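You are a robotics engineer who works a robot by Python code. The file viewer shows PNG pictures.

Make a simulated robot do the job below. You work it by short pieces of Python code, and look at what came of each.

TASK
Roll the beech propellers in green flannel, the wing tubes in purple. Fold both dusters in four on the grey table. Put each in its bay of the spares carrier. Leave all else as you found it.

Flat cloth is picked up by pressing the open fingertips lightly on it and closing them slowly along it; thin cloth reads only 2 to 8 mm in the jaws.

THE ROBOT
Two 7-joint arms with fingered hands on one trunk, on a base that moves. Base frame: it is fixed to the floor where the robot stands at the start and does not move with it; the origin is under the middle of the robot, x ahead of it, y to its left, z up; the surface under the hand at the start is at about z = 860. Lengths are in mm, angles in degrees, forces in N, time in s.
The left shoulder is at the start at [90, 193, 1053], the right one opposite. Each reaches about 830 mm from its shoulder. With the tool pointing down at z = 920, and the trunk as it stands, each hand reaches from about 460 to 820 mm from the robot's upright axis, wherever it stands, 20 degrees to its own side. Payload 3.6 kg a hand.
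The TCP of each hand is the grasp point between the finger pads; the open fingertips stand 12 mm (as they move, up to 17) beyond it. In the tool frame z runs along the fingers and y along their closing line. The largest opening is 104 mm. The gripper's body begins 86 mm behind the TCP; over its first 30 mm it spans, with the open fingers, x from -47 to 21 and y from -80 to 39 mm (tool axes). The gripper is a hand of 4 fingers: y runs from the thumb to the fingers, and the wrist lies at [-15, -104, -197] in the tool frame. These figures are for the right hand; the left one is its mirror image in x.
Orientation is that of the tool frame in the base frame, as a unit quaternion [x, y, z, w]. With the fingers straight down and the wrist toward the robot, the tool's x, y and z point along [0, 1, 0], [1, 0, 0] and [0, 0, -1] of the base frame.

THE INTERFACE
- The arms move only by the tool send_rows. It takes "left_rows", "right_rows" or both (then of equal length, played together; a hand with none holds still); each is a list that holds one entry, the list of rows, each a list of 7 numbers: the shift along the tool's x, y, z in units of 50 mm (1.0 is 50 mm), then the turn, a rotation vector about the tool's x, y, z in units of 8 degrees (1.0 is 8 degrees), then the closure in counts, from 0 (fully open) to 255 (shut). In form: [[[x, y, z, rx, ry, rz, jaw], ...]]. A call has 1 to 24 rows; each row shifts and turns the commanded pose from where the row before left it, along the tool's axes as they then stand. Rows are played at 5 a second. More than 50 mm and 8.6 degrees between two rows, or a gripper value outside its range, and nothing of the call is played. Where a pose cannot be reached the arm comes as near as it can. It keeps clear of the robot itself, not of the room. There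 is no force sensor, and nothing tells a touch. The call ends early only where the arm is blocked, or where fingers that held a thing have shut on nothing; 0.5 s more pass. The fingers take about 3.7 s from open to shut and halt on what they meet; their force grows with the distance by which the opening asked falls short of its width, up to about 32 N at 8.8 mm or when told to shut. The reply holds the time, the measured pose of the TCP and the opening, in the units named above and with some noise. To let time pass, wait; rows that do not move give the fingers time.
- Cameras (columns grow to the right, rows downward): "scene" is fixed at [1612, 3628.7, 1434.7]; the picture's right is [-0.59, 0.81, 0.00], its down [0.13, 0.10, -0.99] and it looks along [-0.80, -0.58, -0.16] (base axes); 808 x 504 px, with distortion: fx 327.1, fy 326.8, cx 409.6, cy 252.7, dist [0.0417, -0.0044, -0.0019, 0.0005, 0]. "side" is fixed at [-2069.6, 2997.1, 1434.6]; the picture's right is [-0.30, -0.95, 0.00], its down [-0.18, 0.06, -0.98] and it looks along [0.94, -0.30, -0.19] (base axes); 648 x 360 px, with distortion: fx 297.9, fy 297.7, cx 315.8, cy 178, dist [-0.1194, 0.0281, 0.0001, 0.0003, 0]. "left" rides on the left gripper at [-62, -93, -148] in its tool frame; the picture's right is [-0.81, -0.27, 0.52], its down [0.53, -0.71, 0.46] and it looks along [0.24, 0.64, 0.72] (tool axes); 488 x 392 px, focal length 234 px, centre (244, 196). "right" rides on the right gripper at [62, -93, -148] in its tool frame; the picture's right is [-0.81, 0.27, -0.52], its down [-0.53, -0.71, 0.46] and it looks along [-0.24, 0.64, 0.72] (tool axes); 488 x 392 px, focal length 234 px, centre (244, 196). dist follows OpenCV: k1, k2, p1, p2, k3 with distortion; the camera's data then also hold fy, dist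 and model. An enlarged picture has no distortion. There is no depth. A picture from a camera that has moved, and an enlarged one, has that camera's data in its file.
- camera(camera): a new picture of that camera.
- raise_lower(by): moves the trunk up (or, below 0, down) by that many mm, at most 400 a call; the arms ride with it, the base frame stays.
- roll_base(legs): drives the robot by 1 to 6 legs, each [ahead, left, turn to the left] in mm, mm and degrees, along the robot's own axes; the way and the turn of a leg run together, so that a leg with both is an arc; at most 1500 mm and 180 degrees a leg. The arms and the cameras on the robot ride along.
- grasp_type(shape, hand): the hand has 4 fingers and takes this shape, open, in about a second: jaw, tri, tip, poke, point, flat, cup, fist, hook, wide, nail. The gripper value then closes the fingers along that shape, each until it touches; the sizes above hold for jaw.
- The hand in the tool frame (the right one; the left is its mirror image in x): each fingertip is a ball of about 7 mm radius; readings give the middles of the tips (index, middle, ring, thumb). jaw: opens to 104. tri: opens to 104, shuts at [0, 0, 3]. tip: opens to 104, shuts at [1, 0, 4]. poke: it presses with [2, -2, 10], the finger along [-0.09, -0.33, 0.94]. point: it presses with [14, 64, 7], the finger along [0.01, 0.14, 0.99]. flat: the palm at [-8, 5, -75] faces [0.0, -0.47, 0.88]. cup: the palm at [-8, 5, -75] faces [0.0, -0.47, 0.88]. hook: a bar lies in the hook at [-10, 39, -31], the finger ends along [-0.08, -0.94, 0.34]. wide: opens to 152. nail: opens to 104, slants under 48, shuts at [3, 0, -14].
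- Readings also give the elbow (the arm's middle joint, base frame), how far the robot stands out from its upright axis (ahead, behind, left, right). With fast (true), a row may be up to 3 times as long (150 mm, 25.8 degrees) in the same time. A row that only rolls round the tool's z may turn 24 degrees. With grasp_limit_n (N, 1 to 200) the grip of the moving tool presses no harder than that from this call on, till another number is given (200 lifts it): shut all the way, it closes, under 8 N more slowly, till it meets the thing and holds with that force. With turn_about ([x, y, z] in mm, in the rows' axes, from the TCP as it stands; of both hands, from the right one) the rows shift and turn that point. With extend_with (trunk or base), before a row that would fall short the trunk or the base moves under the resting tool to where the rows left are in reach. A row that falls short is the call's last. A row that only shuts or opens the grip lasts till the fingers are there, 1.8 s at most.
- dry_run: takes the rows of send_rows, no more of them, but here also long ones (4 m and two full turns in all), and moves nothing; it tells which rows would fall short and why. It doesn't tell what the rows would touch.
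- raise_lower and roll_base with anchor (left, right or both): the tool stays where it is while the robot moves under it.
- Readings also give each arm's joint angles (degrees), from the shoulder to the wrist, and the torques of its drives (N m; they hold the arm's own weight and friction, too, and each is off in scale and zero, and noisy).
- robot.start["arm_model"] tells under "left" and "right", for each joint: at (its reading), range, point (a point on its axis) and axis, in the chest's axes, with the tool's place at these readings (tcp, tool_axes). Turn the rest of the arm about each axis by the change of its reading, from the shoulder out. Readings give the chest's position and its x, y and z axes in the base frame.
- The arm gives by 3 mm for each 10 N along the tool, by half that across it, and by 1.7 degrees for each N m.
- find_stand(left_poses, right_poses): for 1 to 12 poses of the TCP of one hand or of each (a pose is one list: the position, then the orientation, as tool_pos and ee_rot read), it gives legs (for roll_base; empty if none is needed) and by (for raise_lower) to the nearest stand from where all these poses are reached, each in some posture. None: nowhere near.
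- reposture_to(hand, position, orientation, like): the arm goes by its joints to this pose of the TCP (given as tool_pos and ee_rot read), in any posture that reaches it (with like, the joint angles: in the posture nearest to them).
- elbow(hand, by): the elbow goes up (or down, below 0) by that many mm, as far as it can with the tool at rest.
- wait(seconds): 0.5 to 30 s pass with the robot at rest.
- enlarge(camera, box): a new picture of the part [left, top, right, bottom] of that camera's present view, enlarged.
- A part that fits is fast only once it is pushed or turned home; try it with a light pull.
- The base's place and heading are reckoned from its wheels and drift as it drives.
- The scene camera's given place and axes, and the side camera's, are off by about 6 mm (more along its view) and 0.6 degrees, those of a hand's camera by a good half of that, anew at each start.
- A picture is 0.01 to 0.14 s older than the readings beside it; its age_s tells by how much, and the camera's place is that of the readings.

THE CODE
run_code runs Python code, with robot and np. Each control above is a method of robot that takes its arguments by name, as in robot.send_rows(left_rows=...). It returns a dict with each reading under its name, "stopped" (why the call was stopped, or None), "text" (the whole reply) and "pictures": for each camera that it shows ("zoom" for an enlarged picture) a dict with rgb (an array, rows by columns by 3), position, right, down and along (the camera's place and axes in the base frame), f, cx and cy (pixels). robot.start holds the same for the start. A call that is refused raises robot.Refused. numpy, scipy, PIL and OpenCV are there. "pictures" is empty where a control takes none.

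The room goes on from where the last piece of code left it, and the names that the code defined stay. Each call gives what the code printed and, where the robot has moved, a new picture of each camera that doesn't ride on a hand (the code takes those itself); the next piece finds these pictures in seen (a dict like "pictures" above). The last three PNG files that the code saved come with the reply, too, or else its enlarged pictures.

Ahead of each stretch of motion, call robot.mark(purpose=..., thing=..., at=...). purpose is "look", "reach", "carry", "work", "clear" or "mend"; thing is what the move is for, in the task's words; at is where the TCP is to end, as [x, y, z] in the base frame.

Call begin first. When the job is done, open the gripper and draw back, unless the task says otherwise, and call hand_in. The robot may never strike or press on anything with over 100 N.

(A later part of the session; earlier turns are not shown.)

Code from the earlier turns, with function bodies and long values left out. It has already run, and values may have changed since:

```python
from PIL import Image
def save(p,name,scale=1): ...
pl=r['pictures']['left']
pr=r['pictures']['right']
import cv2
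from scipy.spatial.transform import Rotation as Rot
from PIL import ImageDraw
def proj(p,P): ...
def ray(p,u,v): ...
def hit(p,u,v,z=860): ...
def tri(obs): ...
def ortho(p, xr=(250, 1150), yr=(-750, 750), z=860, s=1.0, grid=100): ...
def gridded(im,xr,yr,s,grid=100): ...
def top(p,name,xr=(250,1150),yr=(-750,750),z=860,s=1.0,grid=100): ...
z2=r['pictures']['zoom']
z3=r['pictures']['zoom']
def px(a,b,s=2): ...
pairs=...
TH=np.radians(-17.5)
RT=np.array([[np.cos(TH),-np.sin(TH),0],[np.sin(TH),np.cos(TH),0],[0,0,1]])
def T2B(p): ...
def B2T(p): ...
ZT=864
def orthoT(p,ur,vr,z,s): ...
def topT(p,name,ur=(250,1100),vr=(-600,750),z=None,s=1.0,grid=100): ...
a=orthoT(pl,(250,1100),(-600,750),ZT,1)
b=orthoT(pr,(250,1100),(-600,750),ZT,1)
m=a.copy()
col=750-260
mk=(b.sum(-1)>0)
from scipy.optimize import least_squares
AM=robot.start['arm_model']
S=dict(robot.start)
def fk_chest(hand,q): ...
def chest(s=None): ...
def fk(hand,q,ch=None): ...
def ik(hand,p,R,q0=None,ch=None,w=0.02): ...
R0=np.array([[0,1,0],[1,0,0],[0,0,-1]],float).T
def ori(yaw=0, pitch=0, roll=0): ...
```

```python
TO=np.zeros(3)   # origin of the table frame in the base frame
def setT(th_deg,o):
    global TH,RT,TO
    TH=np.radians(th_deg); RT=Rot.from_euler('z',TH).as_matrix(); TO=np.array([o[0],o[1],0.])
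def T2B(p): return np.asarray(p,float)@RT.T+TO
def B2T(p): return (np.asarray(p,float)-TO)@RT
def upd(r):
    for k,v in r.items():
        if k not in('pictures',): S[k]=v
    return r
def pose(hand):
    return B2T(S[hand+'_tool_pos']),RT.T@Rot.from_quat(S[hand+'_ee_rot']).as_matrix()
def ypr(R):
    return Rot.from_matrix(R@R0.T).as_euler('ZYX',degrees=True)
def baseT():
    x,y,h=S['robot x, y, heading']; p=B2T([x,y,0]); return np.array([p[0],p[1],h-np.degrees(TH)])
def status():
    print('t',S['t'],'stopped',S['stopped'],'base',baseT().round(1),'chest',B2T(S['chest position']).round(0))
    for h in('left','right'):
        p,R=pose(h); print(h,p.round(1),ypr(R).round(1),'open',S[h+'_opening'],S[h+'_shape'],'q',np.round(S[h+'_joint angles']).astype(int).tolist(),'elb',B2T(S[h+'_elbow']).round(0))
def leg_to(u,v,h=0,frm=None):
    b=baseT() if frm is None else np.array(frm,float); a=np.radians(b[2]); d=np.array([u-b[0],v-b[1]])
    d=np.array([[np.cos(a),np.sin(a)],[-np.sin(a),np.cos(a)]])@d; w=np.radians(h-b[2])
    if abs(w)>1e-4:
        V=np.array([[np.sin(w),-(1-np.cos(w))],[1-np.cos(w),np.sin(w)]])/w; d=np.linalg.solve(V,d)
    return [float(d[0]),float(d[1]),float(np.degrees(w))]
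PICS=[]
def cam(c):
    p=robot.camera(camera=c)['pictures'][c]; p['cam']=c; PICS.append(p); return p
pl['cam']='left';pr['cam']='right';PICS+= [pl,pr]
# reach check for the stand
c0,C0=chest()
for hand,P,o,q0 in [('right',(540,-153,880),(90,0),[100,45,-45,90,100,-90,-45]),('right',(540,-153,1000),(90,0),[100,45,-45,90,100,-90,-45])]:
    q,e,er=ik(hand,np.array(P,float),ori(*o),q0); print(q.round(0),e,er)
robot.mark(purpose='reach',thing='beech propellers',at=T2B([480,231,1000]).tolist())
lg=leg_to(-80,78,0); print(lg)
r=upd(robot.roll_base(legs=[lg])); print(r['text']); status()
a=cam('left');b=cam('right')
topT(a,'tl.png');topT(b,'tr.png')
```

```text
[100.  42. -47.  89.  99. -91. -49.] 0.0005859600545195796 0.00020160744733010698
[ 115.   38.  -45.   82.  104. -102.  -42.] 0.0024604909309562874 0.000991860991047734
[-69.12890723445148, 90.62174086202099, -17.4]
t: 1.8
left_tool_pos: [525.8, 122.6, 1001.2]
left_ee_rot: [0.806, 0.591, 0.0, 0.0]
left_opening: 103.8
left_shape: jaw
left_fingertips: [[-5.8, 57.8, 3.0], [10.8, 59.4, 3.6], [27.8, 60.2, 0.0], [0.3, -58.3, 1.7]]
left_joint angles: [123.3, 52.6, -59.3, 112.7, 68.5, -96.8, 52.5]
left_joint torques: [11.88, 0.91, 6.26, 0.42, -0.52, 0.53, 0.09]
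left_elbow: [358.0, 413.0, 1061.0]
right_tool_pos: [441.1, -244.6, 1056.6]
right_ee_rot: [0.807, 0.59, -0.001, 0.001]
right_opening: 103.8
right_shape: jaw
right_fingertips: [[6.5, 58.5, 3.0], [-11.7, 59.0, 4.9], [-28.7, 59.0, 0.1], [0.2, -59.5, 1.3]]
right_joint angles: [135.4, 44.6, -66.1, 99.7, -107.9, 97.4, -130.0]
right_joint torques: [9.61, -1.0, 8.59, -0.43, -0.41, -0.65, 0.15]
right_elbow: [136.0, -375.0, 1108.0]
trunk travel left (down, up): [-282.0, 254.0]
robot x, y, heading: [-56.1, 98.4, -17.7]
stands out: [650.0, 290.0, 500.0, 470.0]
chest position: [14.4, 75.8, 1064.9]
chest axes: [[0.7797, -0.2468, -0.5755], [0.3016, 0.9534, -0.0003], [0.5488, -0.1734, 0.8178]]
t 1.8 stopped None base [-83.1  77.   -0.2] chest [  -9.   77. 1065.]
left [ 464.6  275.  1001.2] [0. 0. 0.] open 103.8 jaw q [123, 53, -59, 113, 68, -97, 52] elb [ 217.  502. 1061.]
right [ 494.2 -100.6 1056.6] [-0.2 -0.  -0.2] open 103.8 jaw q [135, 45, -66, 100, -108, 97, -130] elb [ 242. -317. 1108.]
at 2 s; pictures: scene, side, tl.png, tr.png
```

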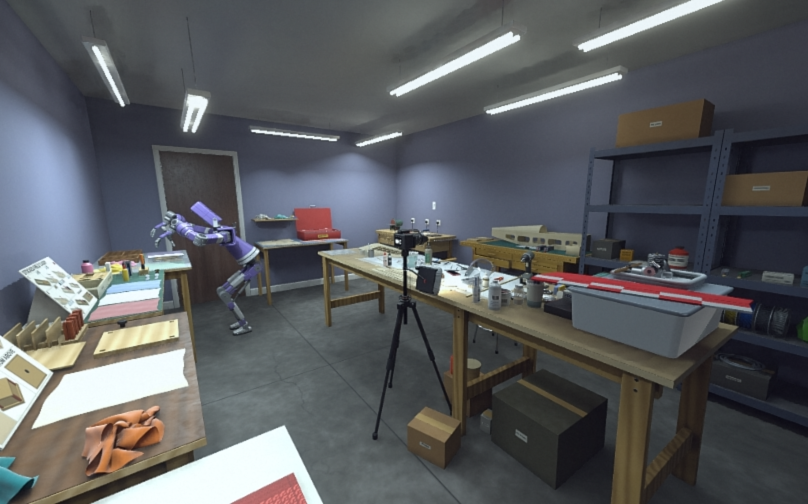

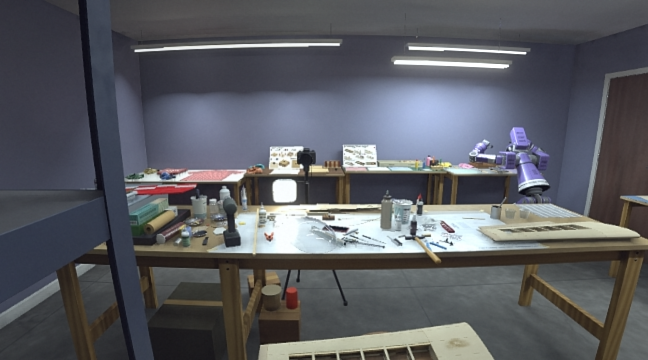

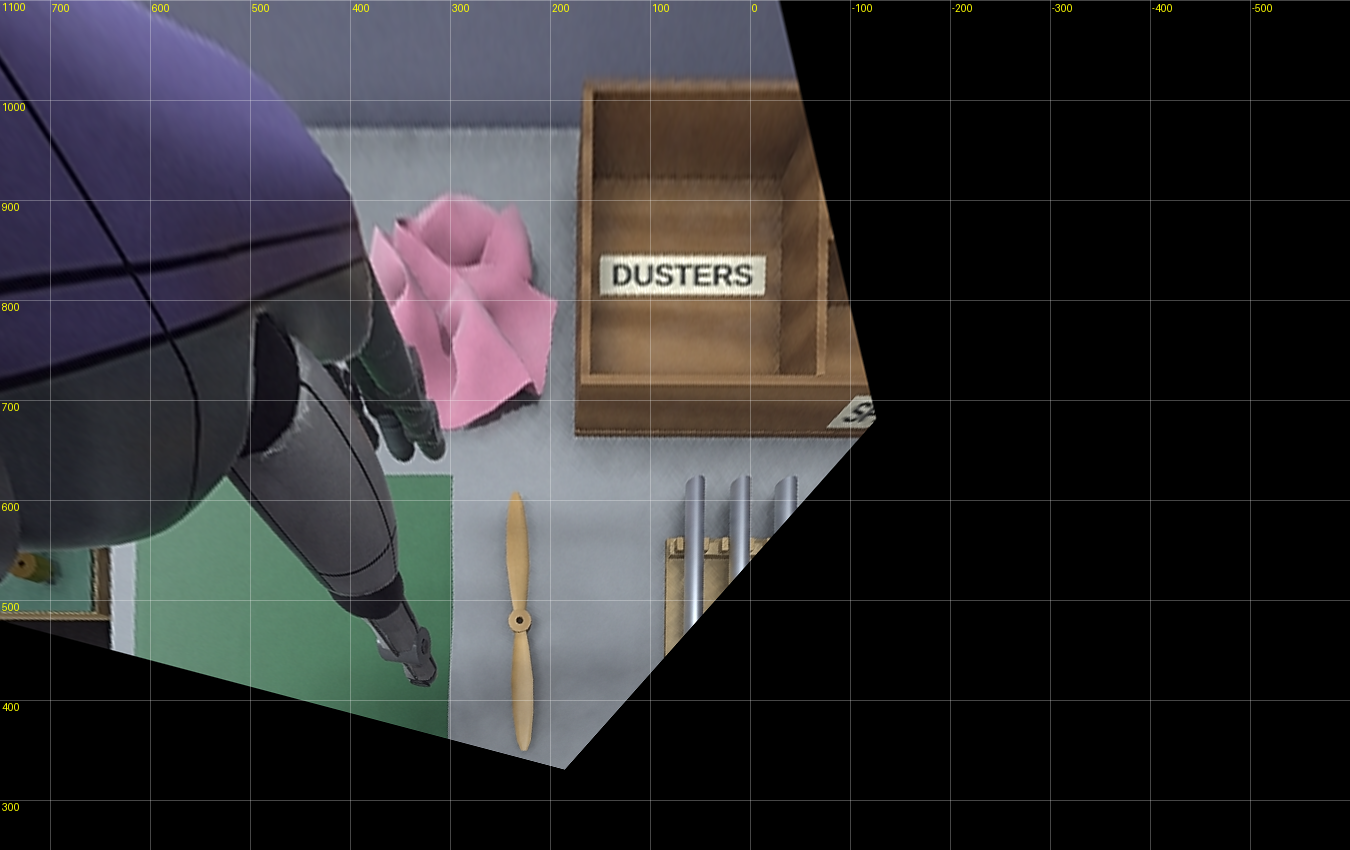

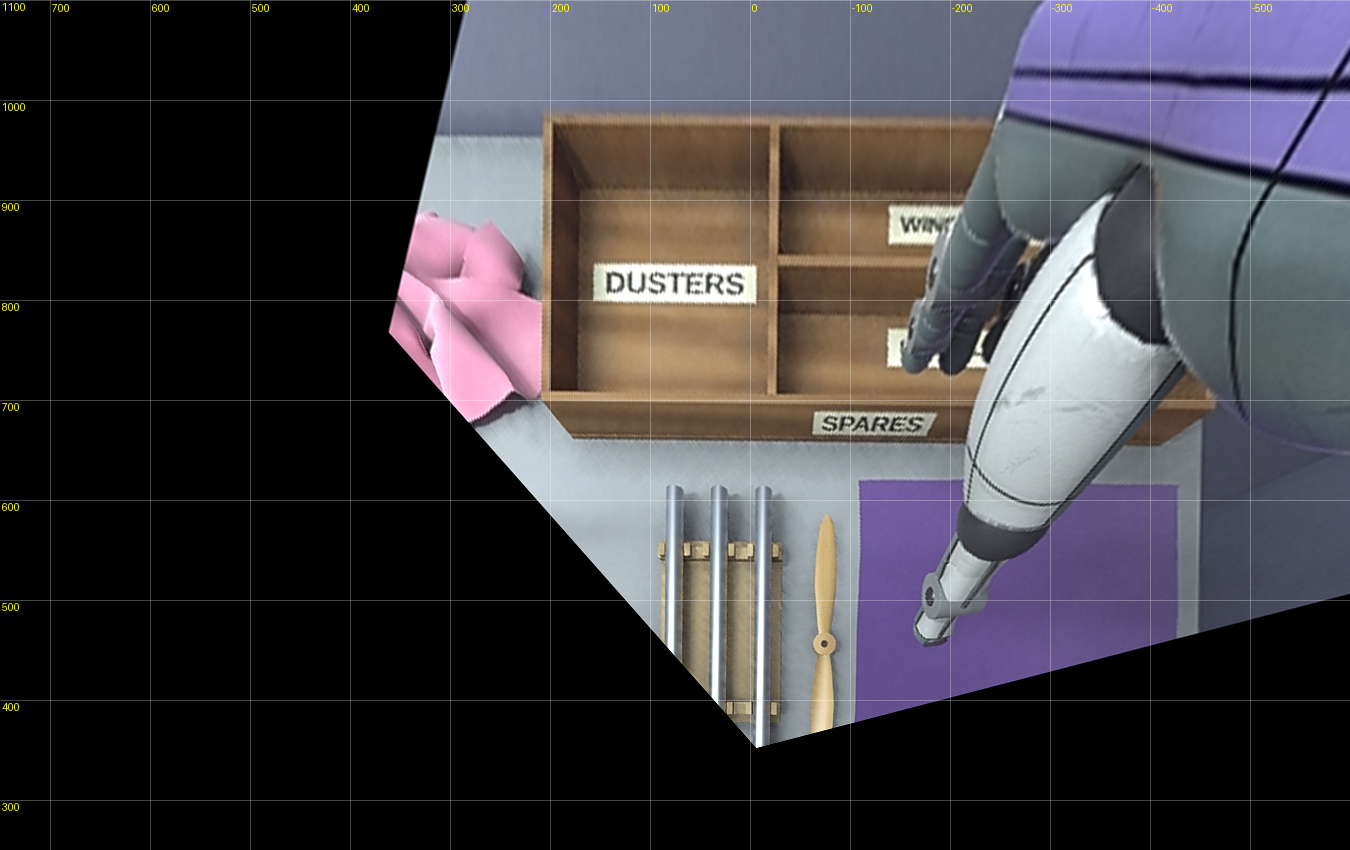

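```python
CMD={}
def sync(h=None,jaw=None):
    for hand in ([h] if h else ['left','right']):
        p,R=pose(hand); j=CMD[hand][2] if (hand in CMD and jaw is None) else (jaw or 0)
        CMD[hand]=[p,R,j]
sync(jaw=0)
def K(p=None,o=None,j=None,n=None):
    return dict(p=None if p is None else np.array(p,float),R=None if o is None else (o if isinstance(o,np.ndarray) and o.shape==(3,3) else ori(*o)),j=j,n=n)
def expand(hand,keys,step=45,astep=8.0,start=None):
    p,R,j=CMD[hand] if start is None else start; out=[]
    for k in keys:
        p1=p if k['p'] is None else k['p']; R1=R if k['R'] is None else k['R']; j1=j if k['j'] is None else k['j']
        rv=Rot.from_matrix(R.T@R1).as_rotvec()
        n=max(1,int(np.ceil(np.linalg.norm(p1-p)/step-1e-6)),int(np.ceil(np.degrees(np.linalg.norm(rv))/astep-1e-6)),k['n'] or 1)
        for i in range(1,n+1):
            s=i/n; out.append((p+(p1-p)*s,R@Rot.from_rotvec(rv*s).as_matrix(),j+(j1-j)*s))
        p,R,j=p1,R1,j1
    return out
def torows(start,seq):
    p,R,_=start; rows=[]
    for p1,R1,j in seq:
        rows.append([*(R.T@(p1-p)/50),*(np.degrees(Rot.from_matrix(R.T@R1).as_rotvec())/8),float(np.clip(round(j),0,255))]); p,R=p1,R1
    return [[float(x) for x in r] for r in rows]
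def play(seqs,dry=False,quiet=False,**kw):
    n=max(len(s) for s in seqs.values())
    seqs={h:list(s)+[s[-1]]*(n-len(s)) for h,s in seqs.items()}
    nch=int(np.ceil(n/24)); bounds=np.linspace(0,n,nch+1).round().astype(int)
    for a,b in zip(bounds[:-1],bounds[1:]):
        args={h+'_rows':[torows(CMD[h],s[a:b])] for h,s in seqs.items()}
        if dry:
            r=robot.dry_run(**args); print(r['text']); return r
        r=upd(robot.send_rows(**args,**kw))
        for h,s in seqs.items(): CMD[h]=list(s[b-1])
        if r['stopped']:
            print('STOPPED',r['stopped']); print(r['text'][:600]); break
    if not quiet:
        for h in seqs:
            p,R=pose(h); print(h,p.round(1),ypr(R).round(1),'err',(p-CMD[h][0]).round(1),round(np.degrees(Rot.from_matrix(CMD[h][1].T@R).magnitude()),1),'open',S[h+'_opening'],'q',np.round(S[h+'_joint angles']).astype(int).tolist())
    return r
def go(left=None,right=None,step=45,astep=8.0,**kw):
    seqs={}
    if left: seqs['left']=expand('left',left,step,astep)
    if right: seqs['right']=expand('right',right,step,astep)
    return play(seqs,**kw)
def tips(h):
    p,R=pose(h); return np.array(S[h+'_fingertips'])@R.T+p
def quatB(R): return Rot.from_matrix(RT@R).as_quat().tolist()
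def mark(purpose,thing,at): robot.mark(purpose=purpose,thing=thing,at=[float(x) for x in T2B(at)])
mark('reach','beech propellers',[456,-74,960])
r=upd(robot.grasp_type(shape='nail',hand='left')); r=upd(robot.grasp_type(shape='nail',hand='right'))
print(S['left_fingertips'],S['right_fingertips'],S['left_opening'])
r=upd(robot.reposture_to(hand='right',position=T2B([456,-80,985]).tolist(),orientation=quatB(ori(90)),like=[113,39,-45,83,103,-100,-43]))
status(); sync(jaw=0)
b=cam('right'); save(b,'r.png',2); topT(b,'tr.png',ur=(250,700),vr=(-300,300),s=2,grid=50)
```

```text
[[0.0, 57.8, 2.2], [8.4, -4.3, -47.2], [25.1, -7.6, -54.6], [0.0, -59.8, 1.9]] [[1.1, 57.8, 3.0], [-9.2, -3.9, -42.0], [-24.9, -6.8, -49.9], [0.2, -59.5, 1.3]] 104.1
t 8.9 stopped None base [-83.3  77.2  -0.2] chest [  -9.   77. 1065.]
left [ 464.8  274.9 1001.1] [-0.1  0.   0. ] open 104.1 nail q [123, 53, -59, 113, 68, -97, 52] elb [ 217.  502. 1062.]
right [455.7 -79.8 985.4] [90.3 -0.3  0.1] open 104.1 nail q [117, 42, -52, 84, 108, -96, -44] elb [ 254. -309. 1037.]
at 9 s; pictures: scene, side, r.png, tr.png
```

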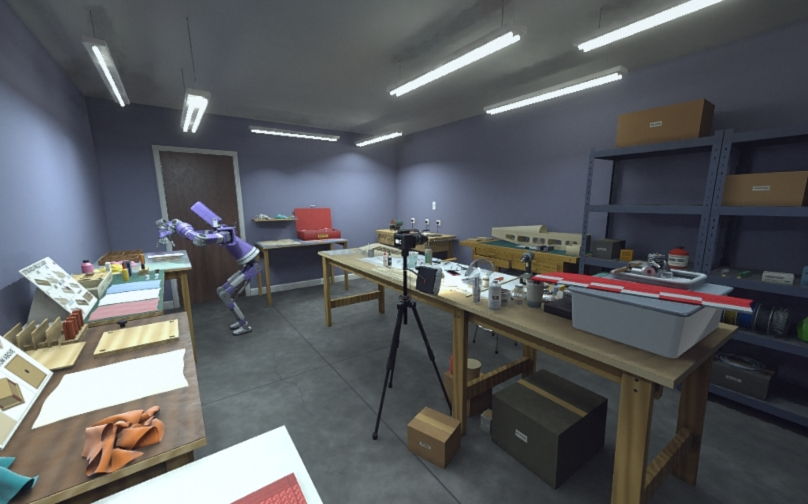

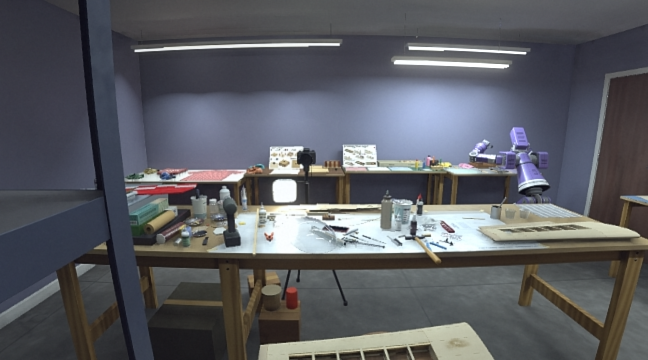

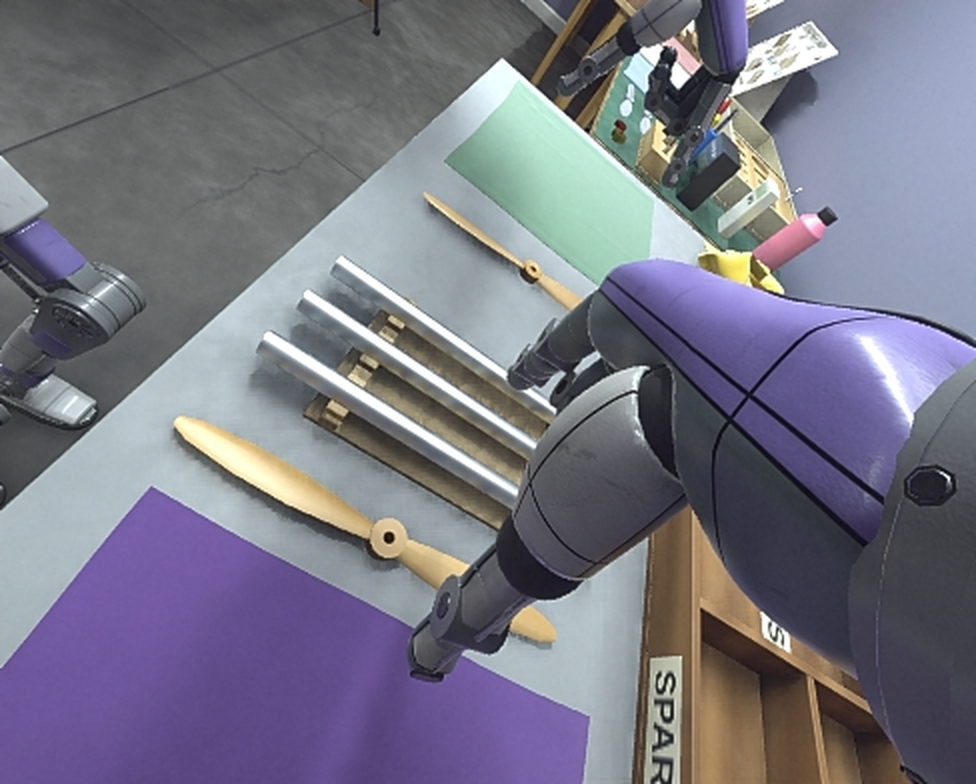

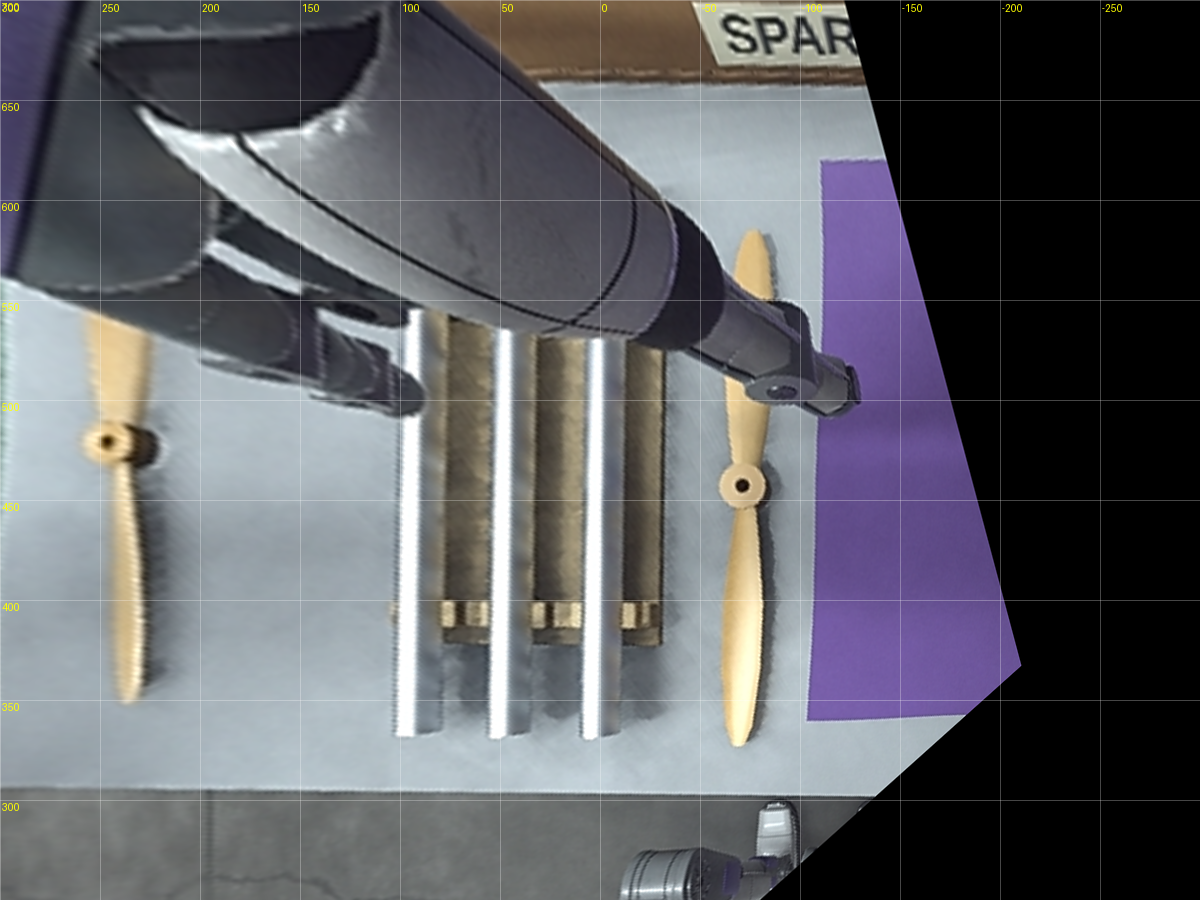

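```python
def J(mm): return 255*(1-mm/104)
mark('reach','beech propellers',[480,231,925])
go(left=[K([479,232,925],(-90,),J(36),n=12)],right=[K([457,-74,935],(90,),J(36),n=12)])
print(S['left_fingertips'],S['right_fingertips'])
a=cam('left'); b=cam('right')
def two(a,b,name,s=1.6):
    im=np.hstack([a['rgb'],b['rgb']]).astype(np.uint8); I=Image.fromarray(im); I.resize((int(I.width*s),int(I.height*s)),Image.LANCZOS).save(name)
two(a,b,'lr.png')
topT(a,'tl.png',ur=(330,630),vr=(100,400),s=3,grid=50,z=871); topT(b,'tr.png',ur=(310,610),vr=(-220,80),s=3,grid=50,z=871)
```

```text
left [478.9 231.3 926. ] [-90.1  -0.5   0.1] err [-0.1 -0.7  1. ] 0.5 open 35.1 q [112, 41, -54, 80, 105, -91, -50]
right [457.  -74.1 934.5] [89.8  0.4  0.1] err [ 0.  -0.1 -0.5] 0.4 open 38.3 q [111, 43, -53, 87, 105, -92, -45]
[[-2.1, 19.9, -14.9], [9.0, -3.8, -49.0], [25.0, -6.8, -57.5], [-1.6, -22.8, -16.3]] [[1.9, 24.5, -14.5], [-9.1, -4.1, -47.0], [-24.6, -6.5, -55.8], [1.1, -24.9, -14.9]]
at 12 s; pictures: scene, side, lr.png, tl.png, tr.png
```

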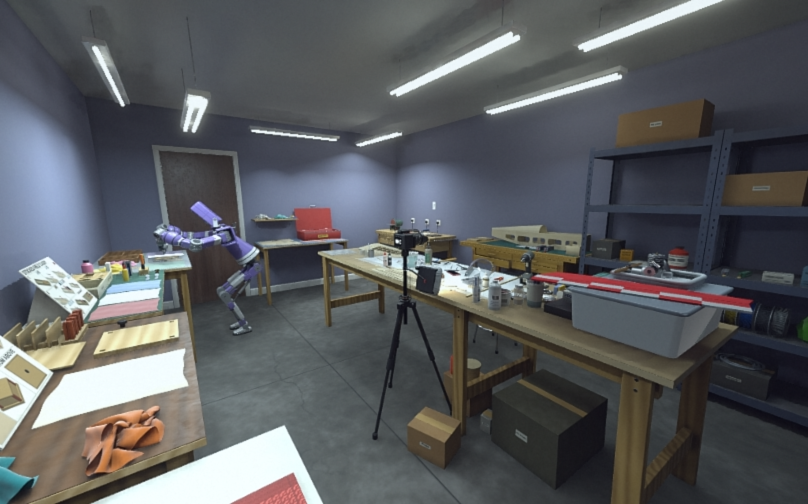

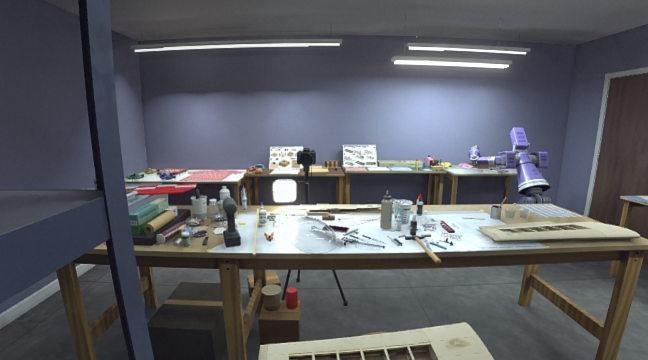

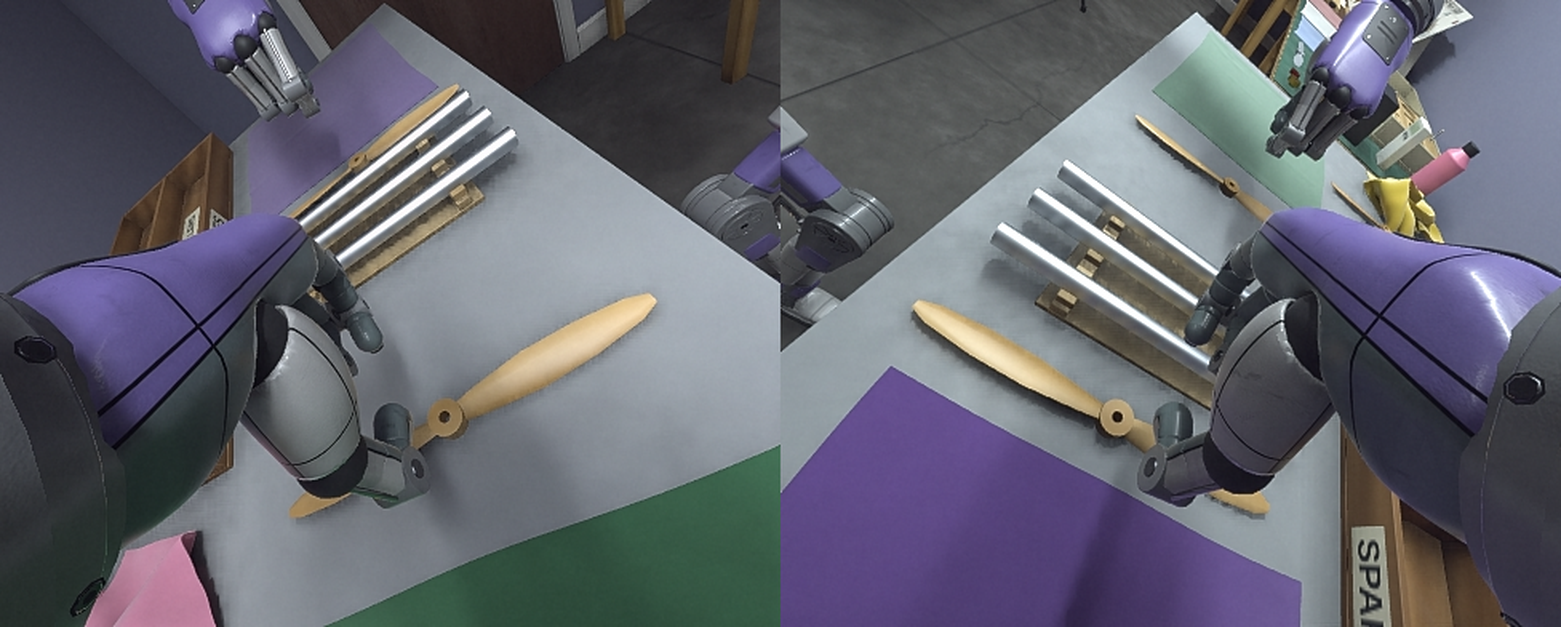

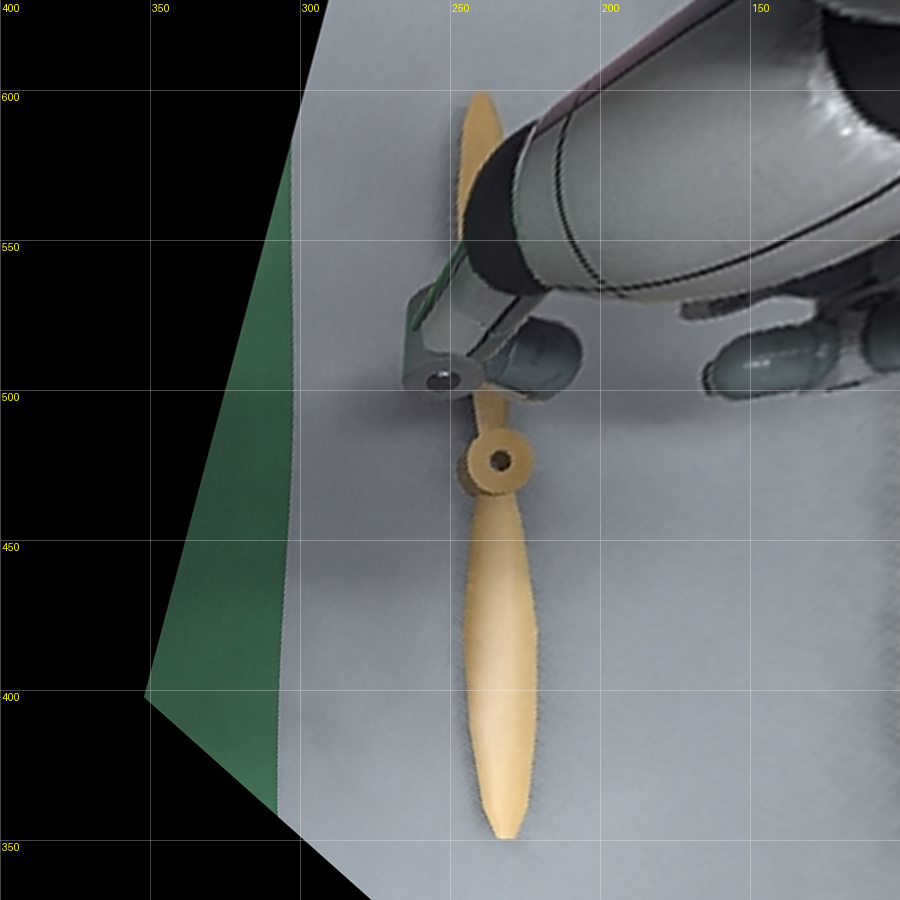

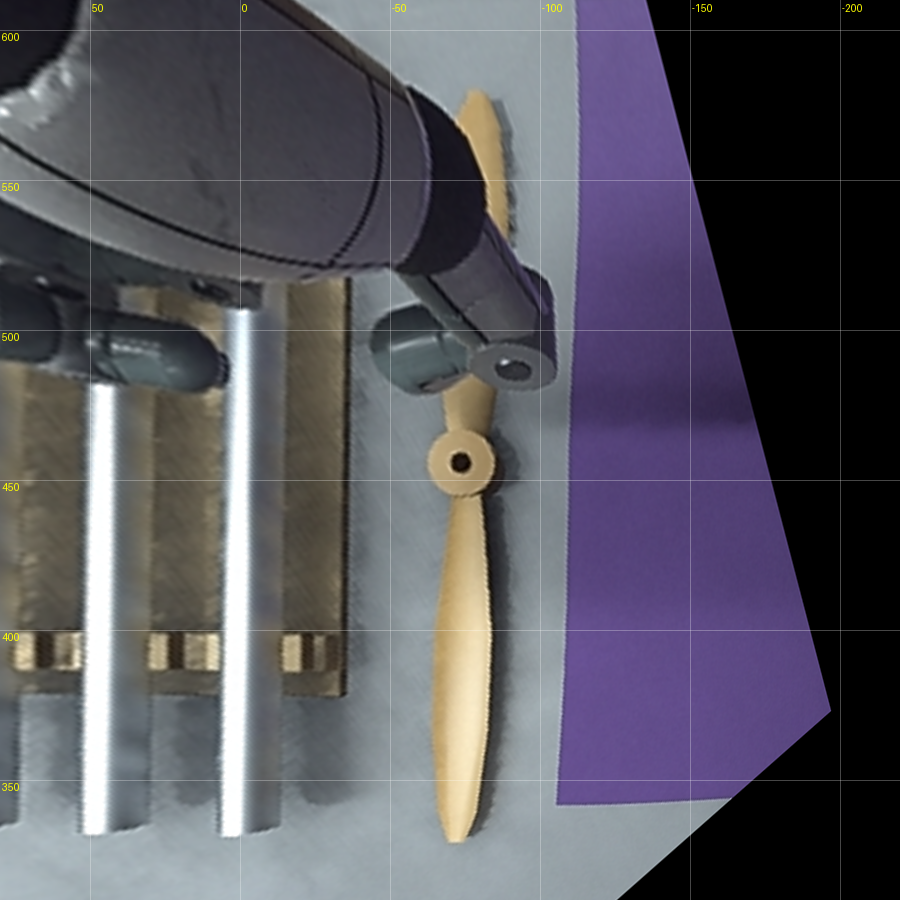

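```python
def crops(feats,idxs,name,half=10,zoom=7,pics=None):
    pics=PICS if pics is None else pics
    W=2*half*zoom; out=Image.new('RGB',(W*len(feats),W*len(idxs))); res={}
    for r_,i in enumerate(idxs):
        p=pics[i]
        for c_,(k,P) in enumerate(feats.items()):
            uv,z=proj(p,T2B(P))
            H,Wd=p['rgb'].shape[:2]
            if z<0 or not(3<uv[0]<Wd-3 and 3<uv[1]<H-3): continue
            M=np.array([[1/zoom,0,uv[0]-half],[0,1/zoom,uv[1]-half]])
            im=cv2.warpAffine(np.ascontiguousarray(p['rgb']).astype(np.uint8),M,(W,W),flags=cv2.INTER_CUBIC|cv2.WARP_INVERSE_MAP)
            I=Image.fromarray(im); D=ImageDraw.Draw(I); D.ellipse([W/2-2,W/2-2,W/2+2,W/2+2],outline=(255,0,0)); D.text((2,2),f'{i} {k}',fill=(255,255,0)); D.rectangle([0,0,W,W],outline=(0,0,0))
            out.paste(I,(c_*W,r_*W)); res[(i,k)]=uv
    out.save(name); return res
F={'hubA':[477,233,872],'hubC':[456,-73,872],'hubB':[765,441,872],'gFR':[624,300,865],'gNR':[352,305,865],'pFL':[619,-109,865],'pNL':[341,-105,865],'carNLt':[660,175,913],'carNLb':[662,176,864],'tabNL':[312,640,864],'rackNR':[378,-33,868]}
res=crops(F,range(7),'c.png')
r=robot.enlarge(camera='left',box=[110,0,230,96]); save(r['pictures']['zoom'],'z.png',1.5)
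r=robot.enlarge(camera='scene',box=[140,218,200,268]); zs=r['pictures']['zoom']; save(zs,'zs.png',1.3)
```

```text
at 12 s; pictures: c.png, z.png, zs.png
```

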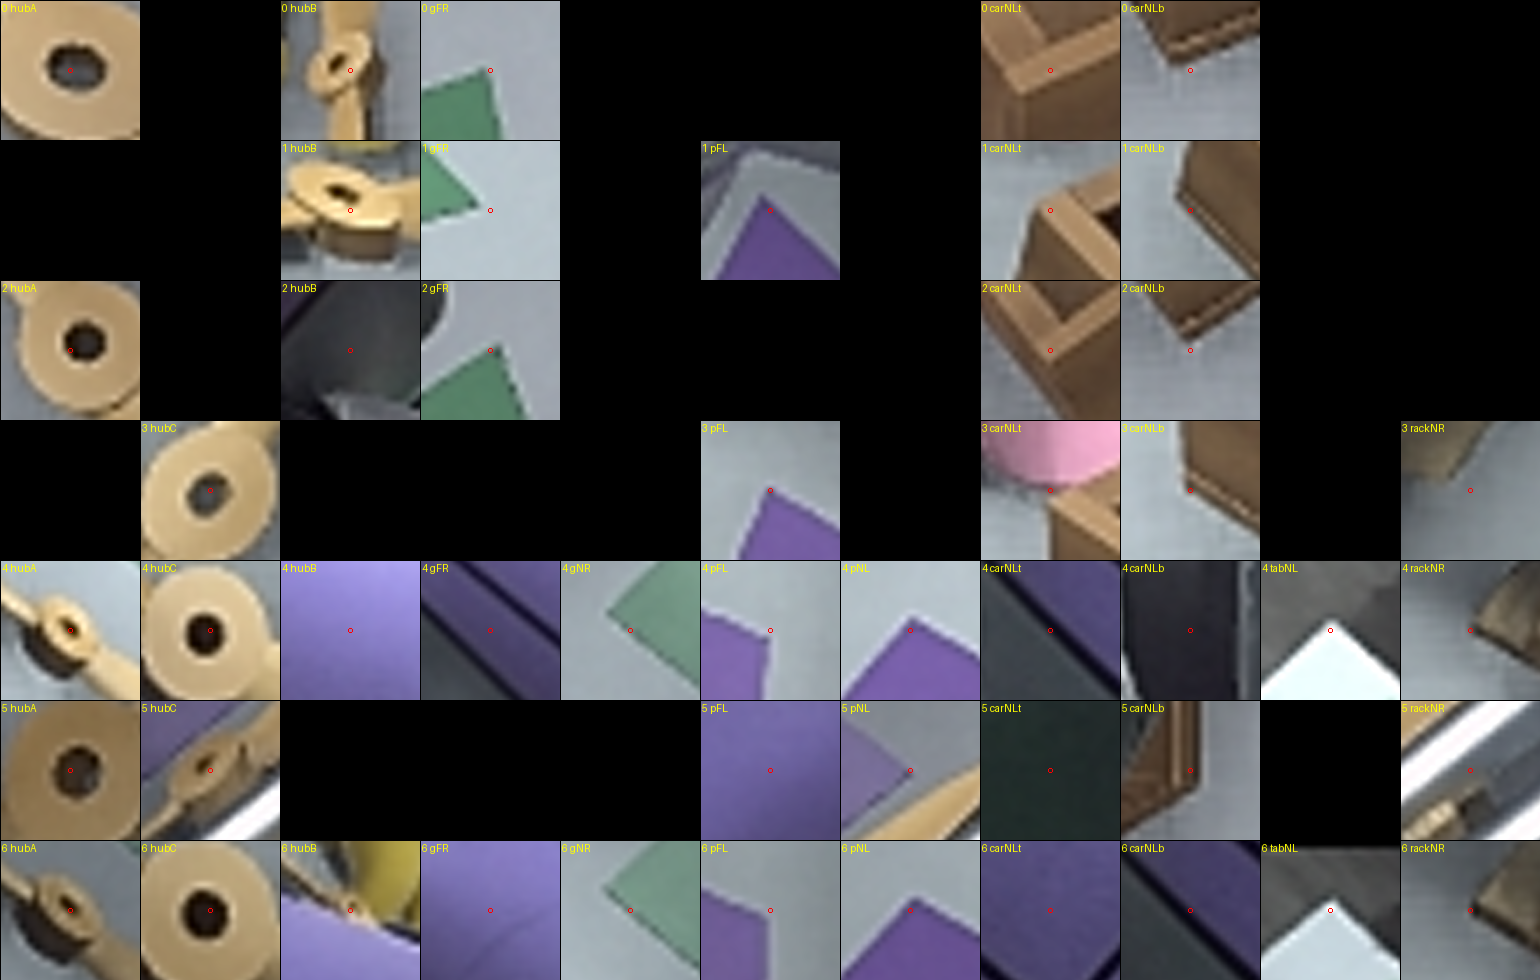

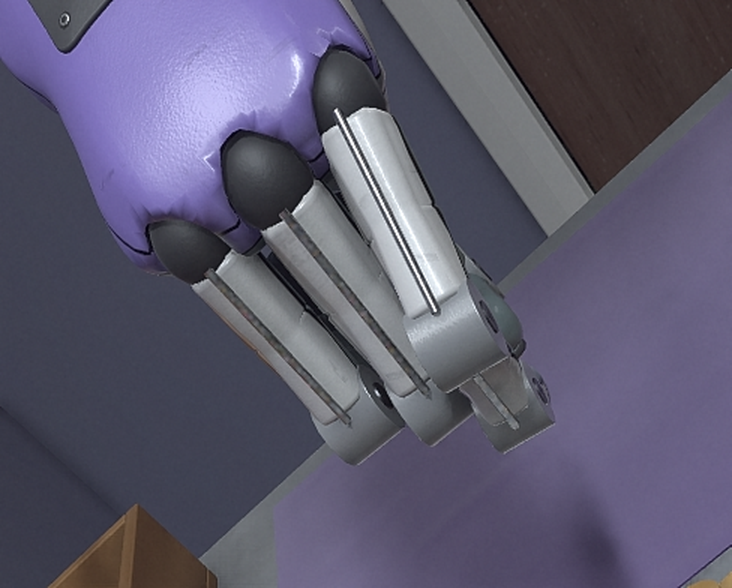

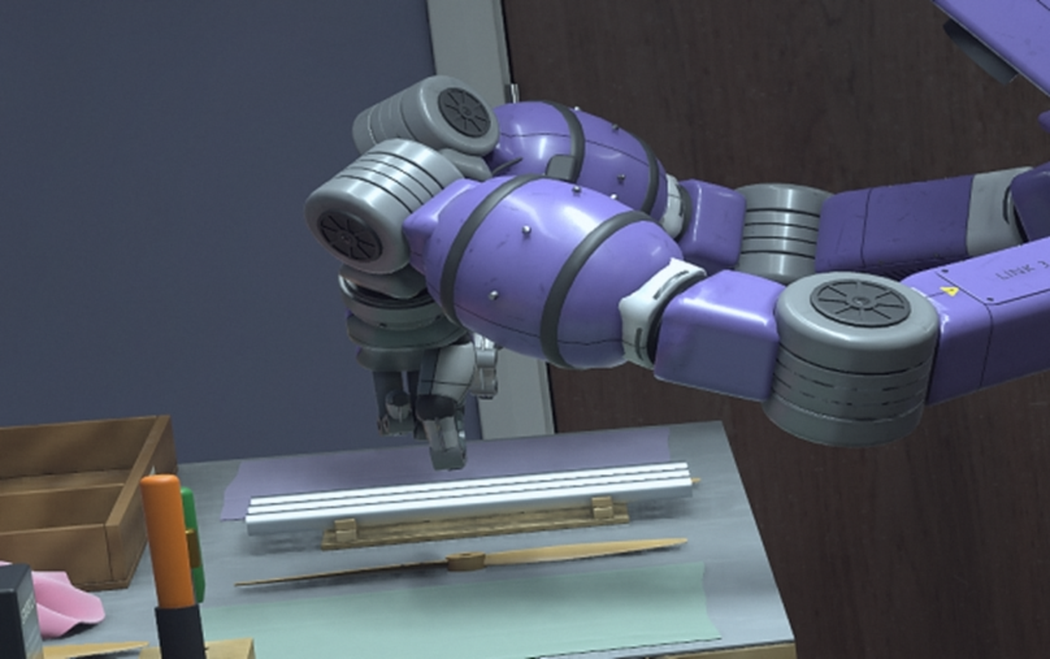

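```python
names=list(F)
clicks={(0,'hubA'):(76,67),(2,'hubA'):(85,342),(4,'hubA'):(69,628),(5,'hubA'):(77,772),(6,'hubA'):(69,907),
(3,'hubC'):(208,495),(4,'hubC'):(205,634),(5,'hubC'):(204,766),(6,'hubC'):(205,913),
(0,'hubB'):(338,63),(1,'hubB'):(342,192),
(0,'gFR'):(488,68),(1,'gFR'):(480,207),(2,'gFR'):(500,344),
(4,'gNR'):(606,613),(6,'gNR'):(603,889),
(1,'pFL'):(762,194),(3,'pFL'):(768,487),(4,'pFL'):(770,637),(6,'pFL'):(768,917),
(4,'pNL'):(911,618),(5,'pNL'):(913,773),(6,'pNL'):(913,897),
(0,'carNLt'):(1021,94),(1,'carNLt'):(1036,207),(2,'carNLt'):(1047,360),(3,'carNLt'):(1050,500),
(0,'carNLb'):(1170,68),(1,'carNLb'):(1174,200),(2,'carNLb'):(1184,344),(3,'carNLb'):(1184,491),
(4,'tabNL'):(1330,622),(6,'tabNL'):(1330,900)}
OBS=[]
for (i,k),(x,y) in clicks.items():
    c=names.index(k); OBS.append((i,k,res[(i,k)]+np.array([x-c*140-70,y-i*140-70])/7))
def corr(p,m):
    # m: shift (cam axes) and rotvec (deg, cam axes)
    C=np.array([p['right'],p['down'],p['along']],float).T
    C2=C@Rot.from_rotvec(np.radians(m[3:])).as_matrix(); q=dict(p)
    q['position']=np.array(p['position'])+C@m[:3]; q['right'],q['down'],q['along']=C2.T; return q
fn=[k for k in names if any(o[1]==k for o in OBS)]
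def resid(x):
    M={'left':x[:6],'right':x[6:12]}; d=x[12:15]; P={k:x[15+3*n:18+3*n] for n,k in enumerate(fn)}; out=[]
    for i,k,uv in OBS:
        p=corr(PICS[i],M[PICS[i]['cam']]); X=T2B(P[k])
        if i<2: X=Rot.from_euler('z',d[2],degrees=True).apply(X)+np.r_[d[:2],0]
        out+=list((proj(p,X)[0]-uv)/0.45)
    out+=list(x[:3]/2.2)+list(x[3:6]/0.25)+list(x[6:9]/2.2)+list(x[9:12]/0.25)+list(d[:2]/4)+[d[2]/0.4]
    out+=[(P['hubA'][2]-P['hubC'][2])/.4,(P['hubA'][2]-P['hubB'][2])/.4]+[(P[k][2]-P['gFR'][2])/.4 for k in('gNR','pFL','pNL')]+[(P['gFR'][2]-1-P[k][2])/.7 for k in('carNLb','tabNL')]
    return np.array(out)
x0=np.r_[np.zeros(15),np.concatenate([F[k] for k in fn])]
s=least_squares(resid,x0); x=s.x; sd=np.sqrt(np.diag(np.linalg.inv(s.jac.T@s.jac)))
print(x[:15].round(2),sd[:15].round(2),np.sqrt(np.mean(s.fun**2)))
for n,k in enumerate(fn): print(k,x[15+3*n:18+3*n].round(1),sd[15+3*n:18+3*n].round(1))
MC={'left':x[:6],'right':x[6:12]}
# tubes and the right index finger
P6=corr(PICS[6],MC['right']);P5=corr(PICS[5],MC['left'])
for nm,a_,b_ in [('tube R near',(461,97),(998,235)),('tube M near',(485,115),(1035,199)),('tube L near',(511,137),(1066,170))]:
    X,e=tri([(P5,*px(*a_,1.6)),(P6,*px(b_[0]-780.8,b_[1],1.6))]); print(nm,B2T(X).round(1),np.round(e,1))
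```

```text
[-1.81 -0.55  1.57 -0.04  0.13  0.47  0.52 -0.32  0.73 -0.09  0.09  0.12
 -0.18  0.61  0.2 ] [1.13 1.18 1.31 0.17 0.15 0.12 1.09 1.08 1.33 0.13 0.13 0.09 0.45 1.45
 0.12] 0.40726264309621946
hubA [477.7 232.4 872.9] [0.4 0.5 1.8]
hubC [455.9 -73.6 872.9] [0.4 0.4 1.8]
hubB [770.3 441.1 873. ] [1.4 1.3 1.8]
gFR [626.5 298.8 863.6] [0.8 0.7 1.7]
gNR [345.1 308.  863.6] [0.9 2.4 1.8]
pFL [ 620.9 -109.5  863.5] [0.7 0.5 1.8]
pNL [ 340.6 -102.2  863.6] [0.5 0.4 1.8]
carNLt [664.3 176.4 906.6] [0.8 0.5 1.8]
carNLb [664.4 176.7 862.6] [0.8 0.5 1.8]
tabNL [311.9 654.1 862.6] [1.6 6.6 1.9]
tube R near [341.8 -15.5 885.7] [1.6 1.6]
tube M near [341.2  28.7 884. ] [0.5 0.5]
tube L near [342.   72.8 883.6] [0.1 0.1]
at 12 s; pictures: none, as the robot has not moved
```

```python
def cam(c):
    p=robot.camera(camera=c)['pictures'][c]; p['cam']=c
    if c in MC: p=corr(p,MC[c])
    PICS.append(p); return p
def zoom(c,box):
    p=robot.enlarge(camera=c,box=[int(v) for v in box])['pictures']['zoom']; p['cam']=c
    return corr(p,MC[c]) if c in MC else p
def hitplane(p,u,v,axis,val):
    o,d=ray(p,u,v); o=B2T(o); d=RT.T@d; return o+d*(val-o[axis])/d[axis]
ZT=862.6
z=zoom('left',[110,0,230,96]); p,R=pose('right')
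for nm,q,uu in [('DIP side',(541,389),446),('PIP side',(489,317),445),('midPIP side',(378,390),478),('index tip',(512,330),452)]:
    X=hitplane(z,*px(*q,1.5),0,uu); print(nm,X.round(1),(R.T@(X-p)).round(1))
b=cam('right')
for nm,q,uu in [('thumb IP',(1152-780.8,468),449),('thumb tip',(1172-780.8,420),456),('index DIP',(1214-780.8,290),452),('index tip',(1199-780.8,330),455)]:
    X=hitplane(b,*px(*q,1.6),0,uu); print(nm,X.round(1),(R.T@(X-p)).round(1))
print(tips('right').round(1))
save(zoom('right',[200,130,320,330]),'z.png',2)
```

```text
DIP side [446.  -12.5 961.9] [ 11.3  61.4 -27.8]
PIP side [445.   -7.  980.1] [ 12.3  66.8 -46. ]
midPIP side [478.  -46.4 973.4] [-20.8  27.5 -39.1]
index tip [ 452.  -125.3  940.8] [  4.8 -51.3  -5.9]
thumb IP [ 449.  -121.7  959.4] [  7.9 -47.8 -24.6]
thumb tip [456.  -96.7 948.6] [  1.  -22.7 -14. ]
index DIP [452.  -29.1 960.4] [  5.2  44.9 -26.2]
index tip [455.  -48.5 950.6] [  2.1  25.5 -16.2]
[[455.2 -49.5 948.8]
 [466.2 -77.9 981.5]
 [481.7 -80.3 990.3]
 [455.9 -98.9 949.6]]
at 12 s; pictures: z.png
```

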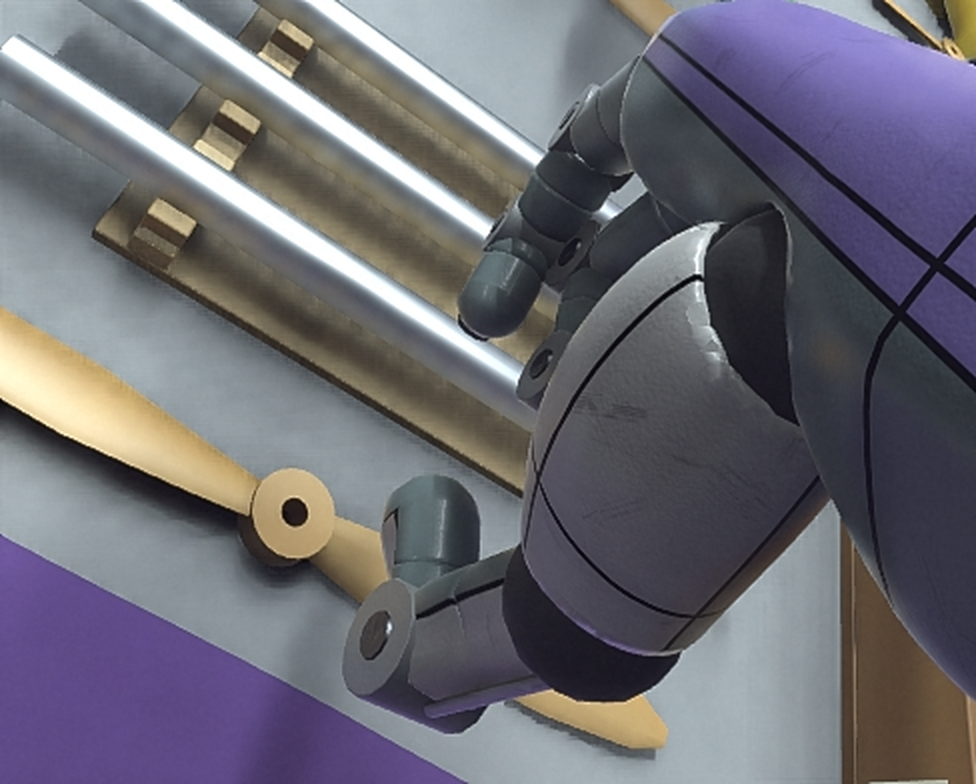

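```python
mark('reach','beech propellers',[456,-73.6,880])
upd(robot.grasp_type(shape='tri',hand='right')); CMD['right'][2]=0
go(left=[K([479.5,231.0,872],(-90,),J(34),n=10)],right=[K([456.5,-74,925],(90,),J(34),n=7),K([456.5,-74,895],n=3)])
print(S['left_fingertips'],S['right_fingertips']); print(tips('left').round(1),tips('right').round(1))
a=zoom('left',[170,150,340,320]); b=zoom('right',[150,140,320,310]); two(a,b,'lr.png')
```

```text
left [479.6 230.8 872.8] [-89.9  -0.3   0.2] err [ 0.1 -0.2  0.8] 0.4 open 34.5 q [106, 43, -56, 82, 104, -86, -53]
right [455.9 -74.5 894.5] [89.8  0.2  0.1] err [-0.6 -0.5 -0.5] 0.3 open 31.3 q [106, 44, -53, 89, 103, -88, -48]
[[-2.1, 24.3, -14.3], [9.1, -4.0, -46.4], [25.0, -7.0, -54.6], [-2.0, -24.4, -15.9]] [[7.8, 22.6, 3.4], [-8.6, 22.6, 4.1], [-25.4, -6.5, -55.2], [-0.5, -23.0, 3.1]]
[[477.5 206.6 887.2]
 [488.6 235.1 919.2]
 [504.4 238.2 927.4]
 [477.5 255.3 888.6]] [[448.2 -51.8 891. ]
 [464.6 -51.9 890.3]
 [481.3 -80.8 949.7]
 [456.3 -97.5 891.5]]
at 15 s; pictures: scene, side, lr.png
```

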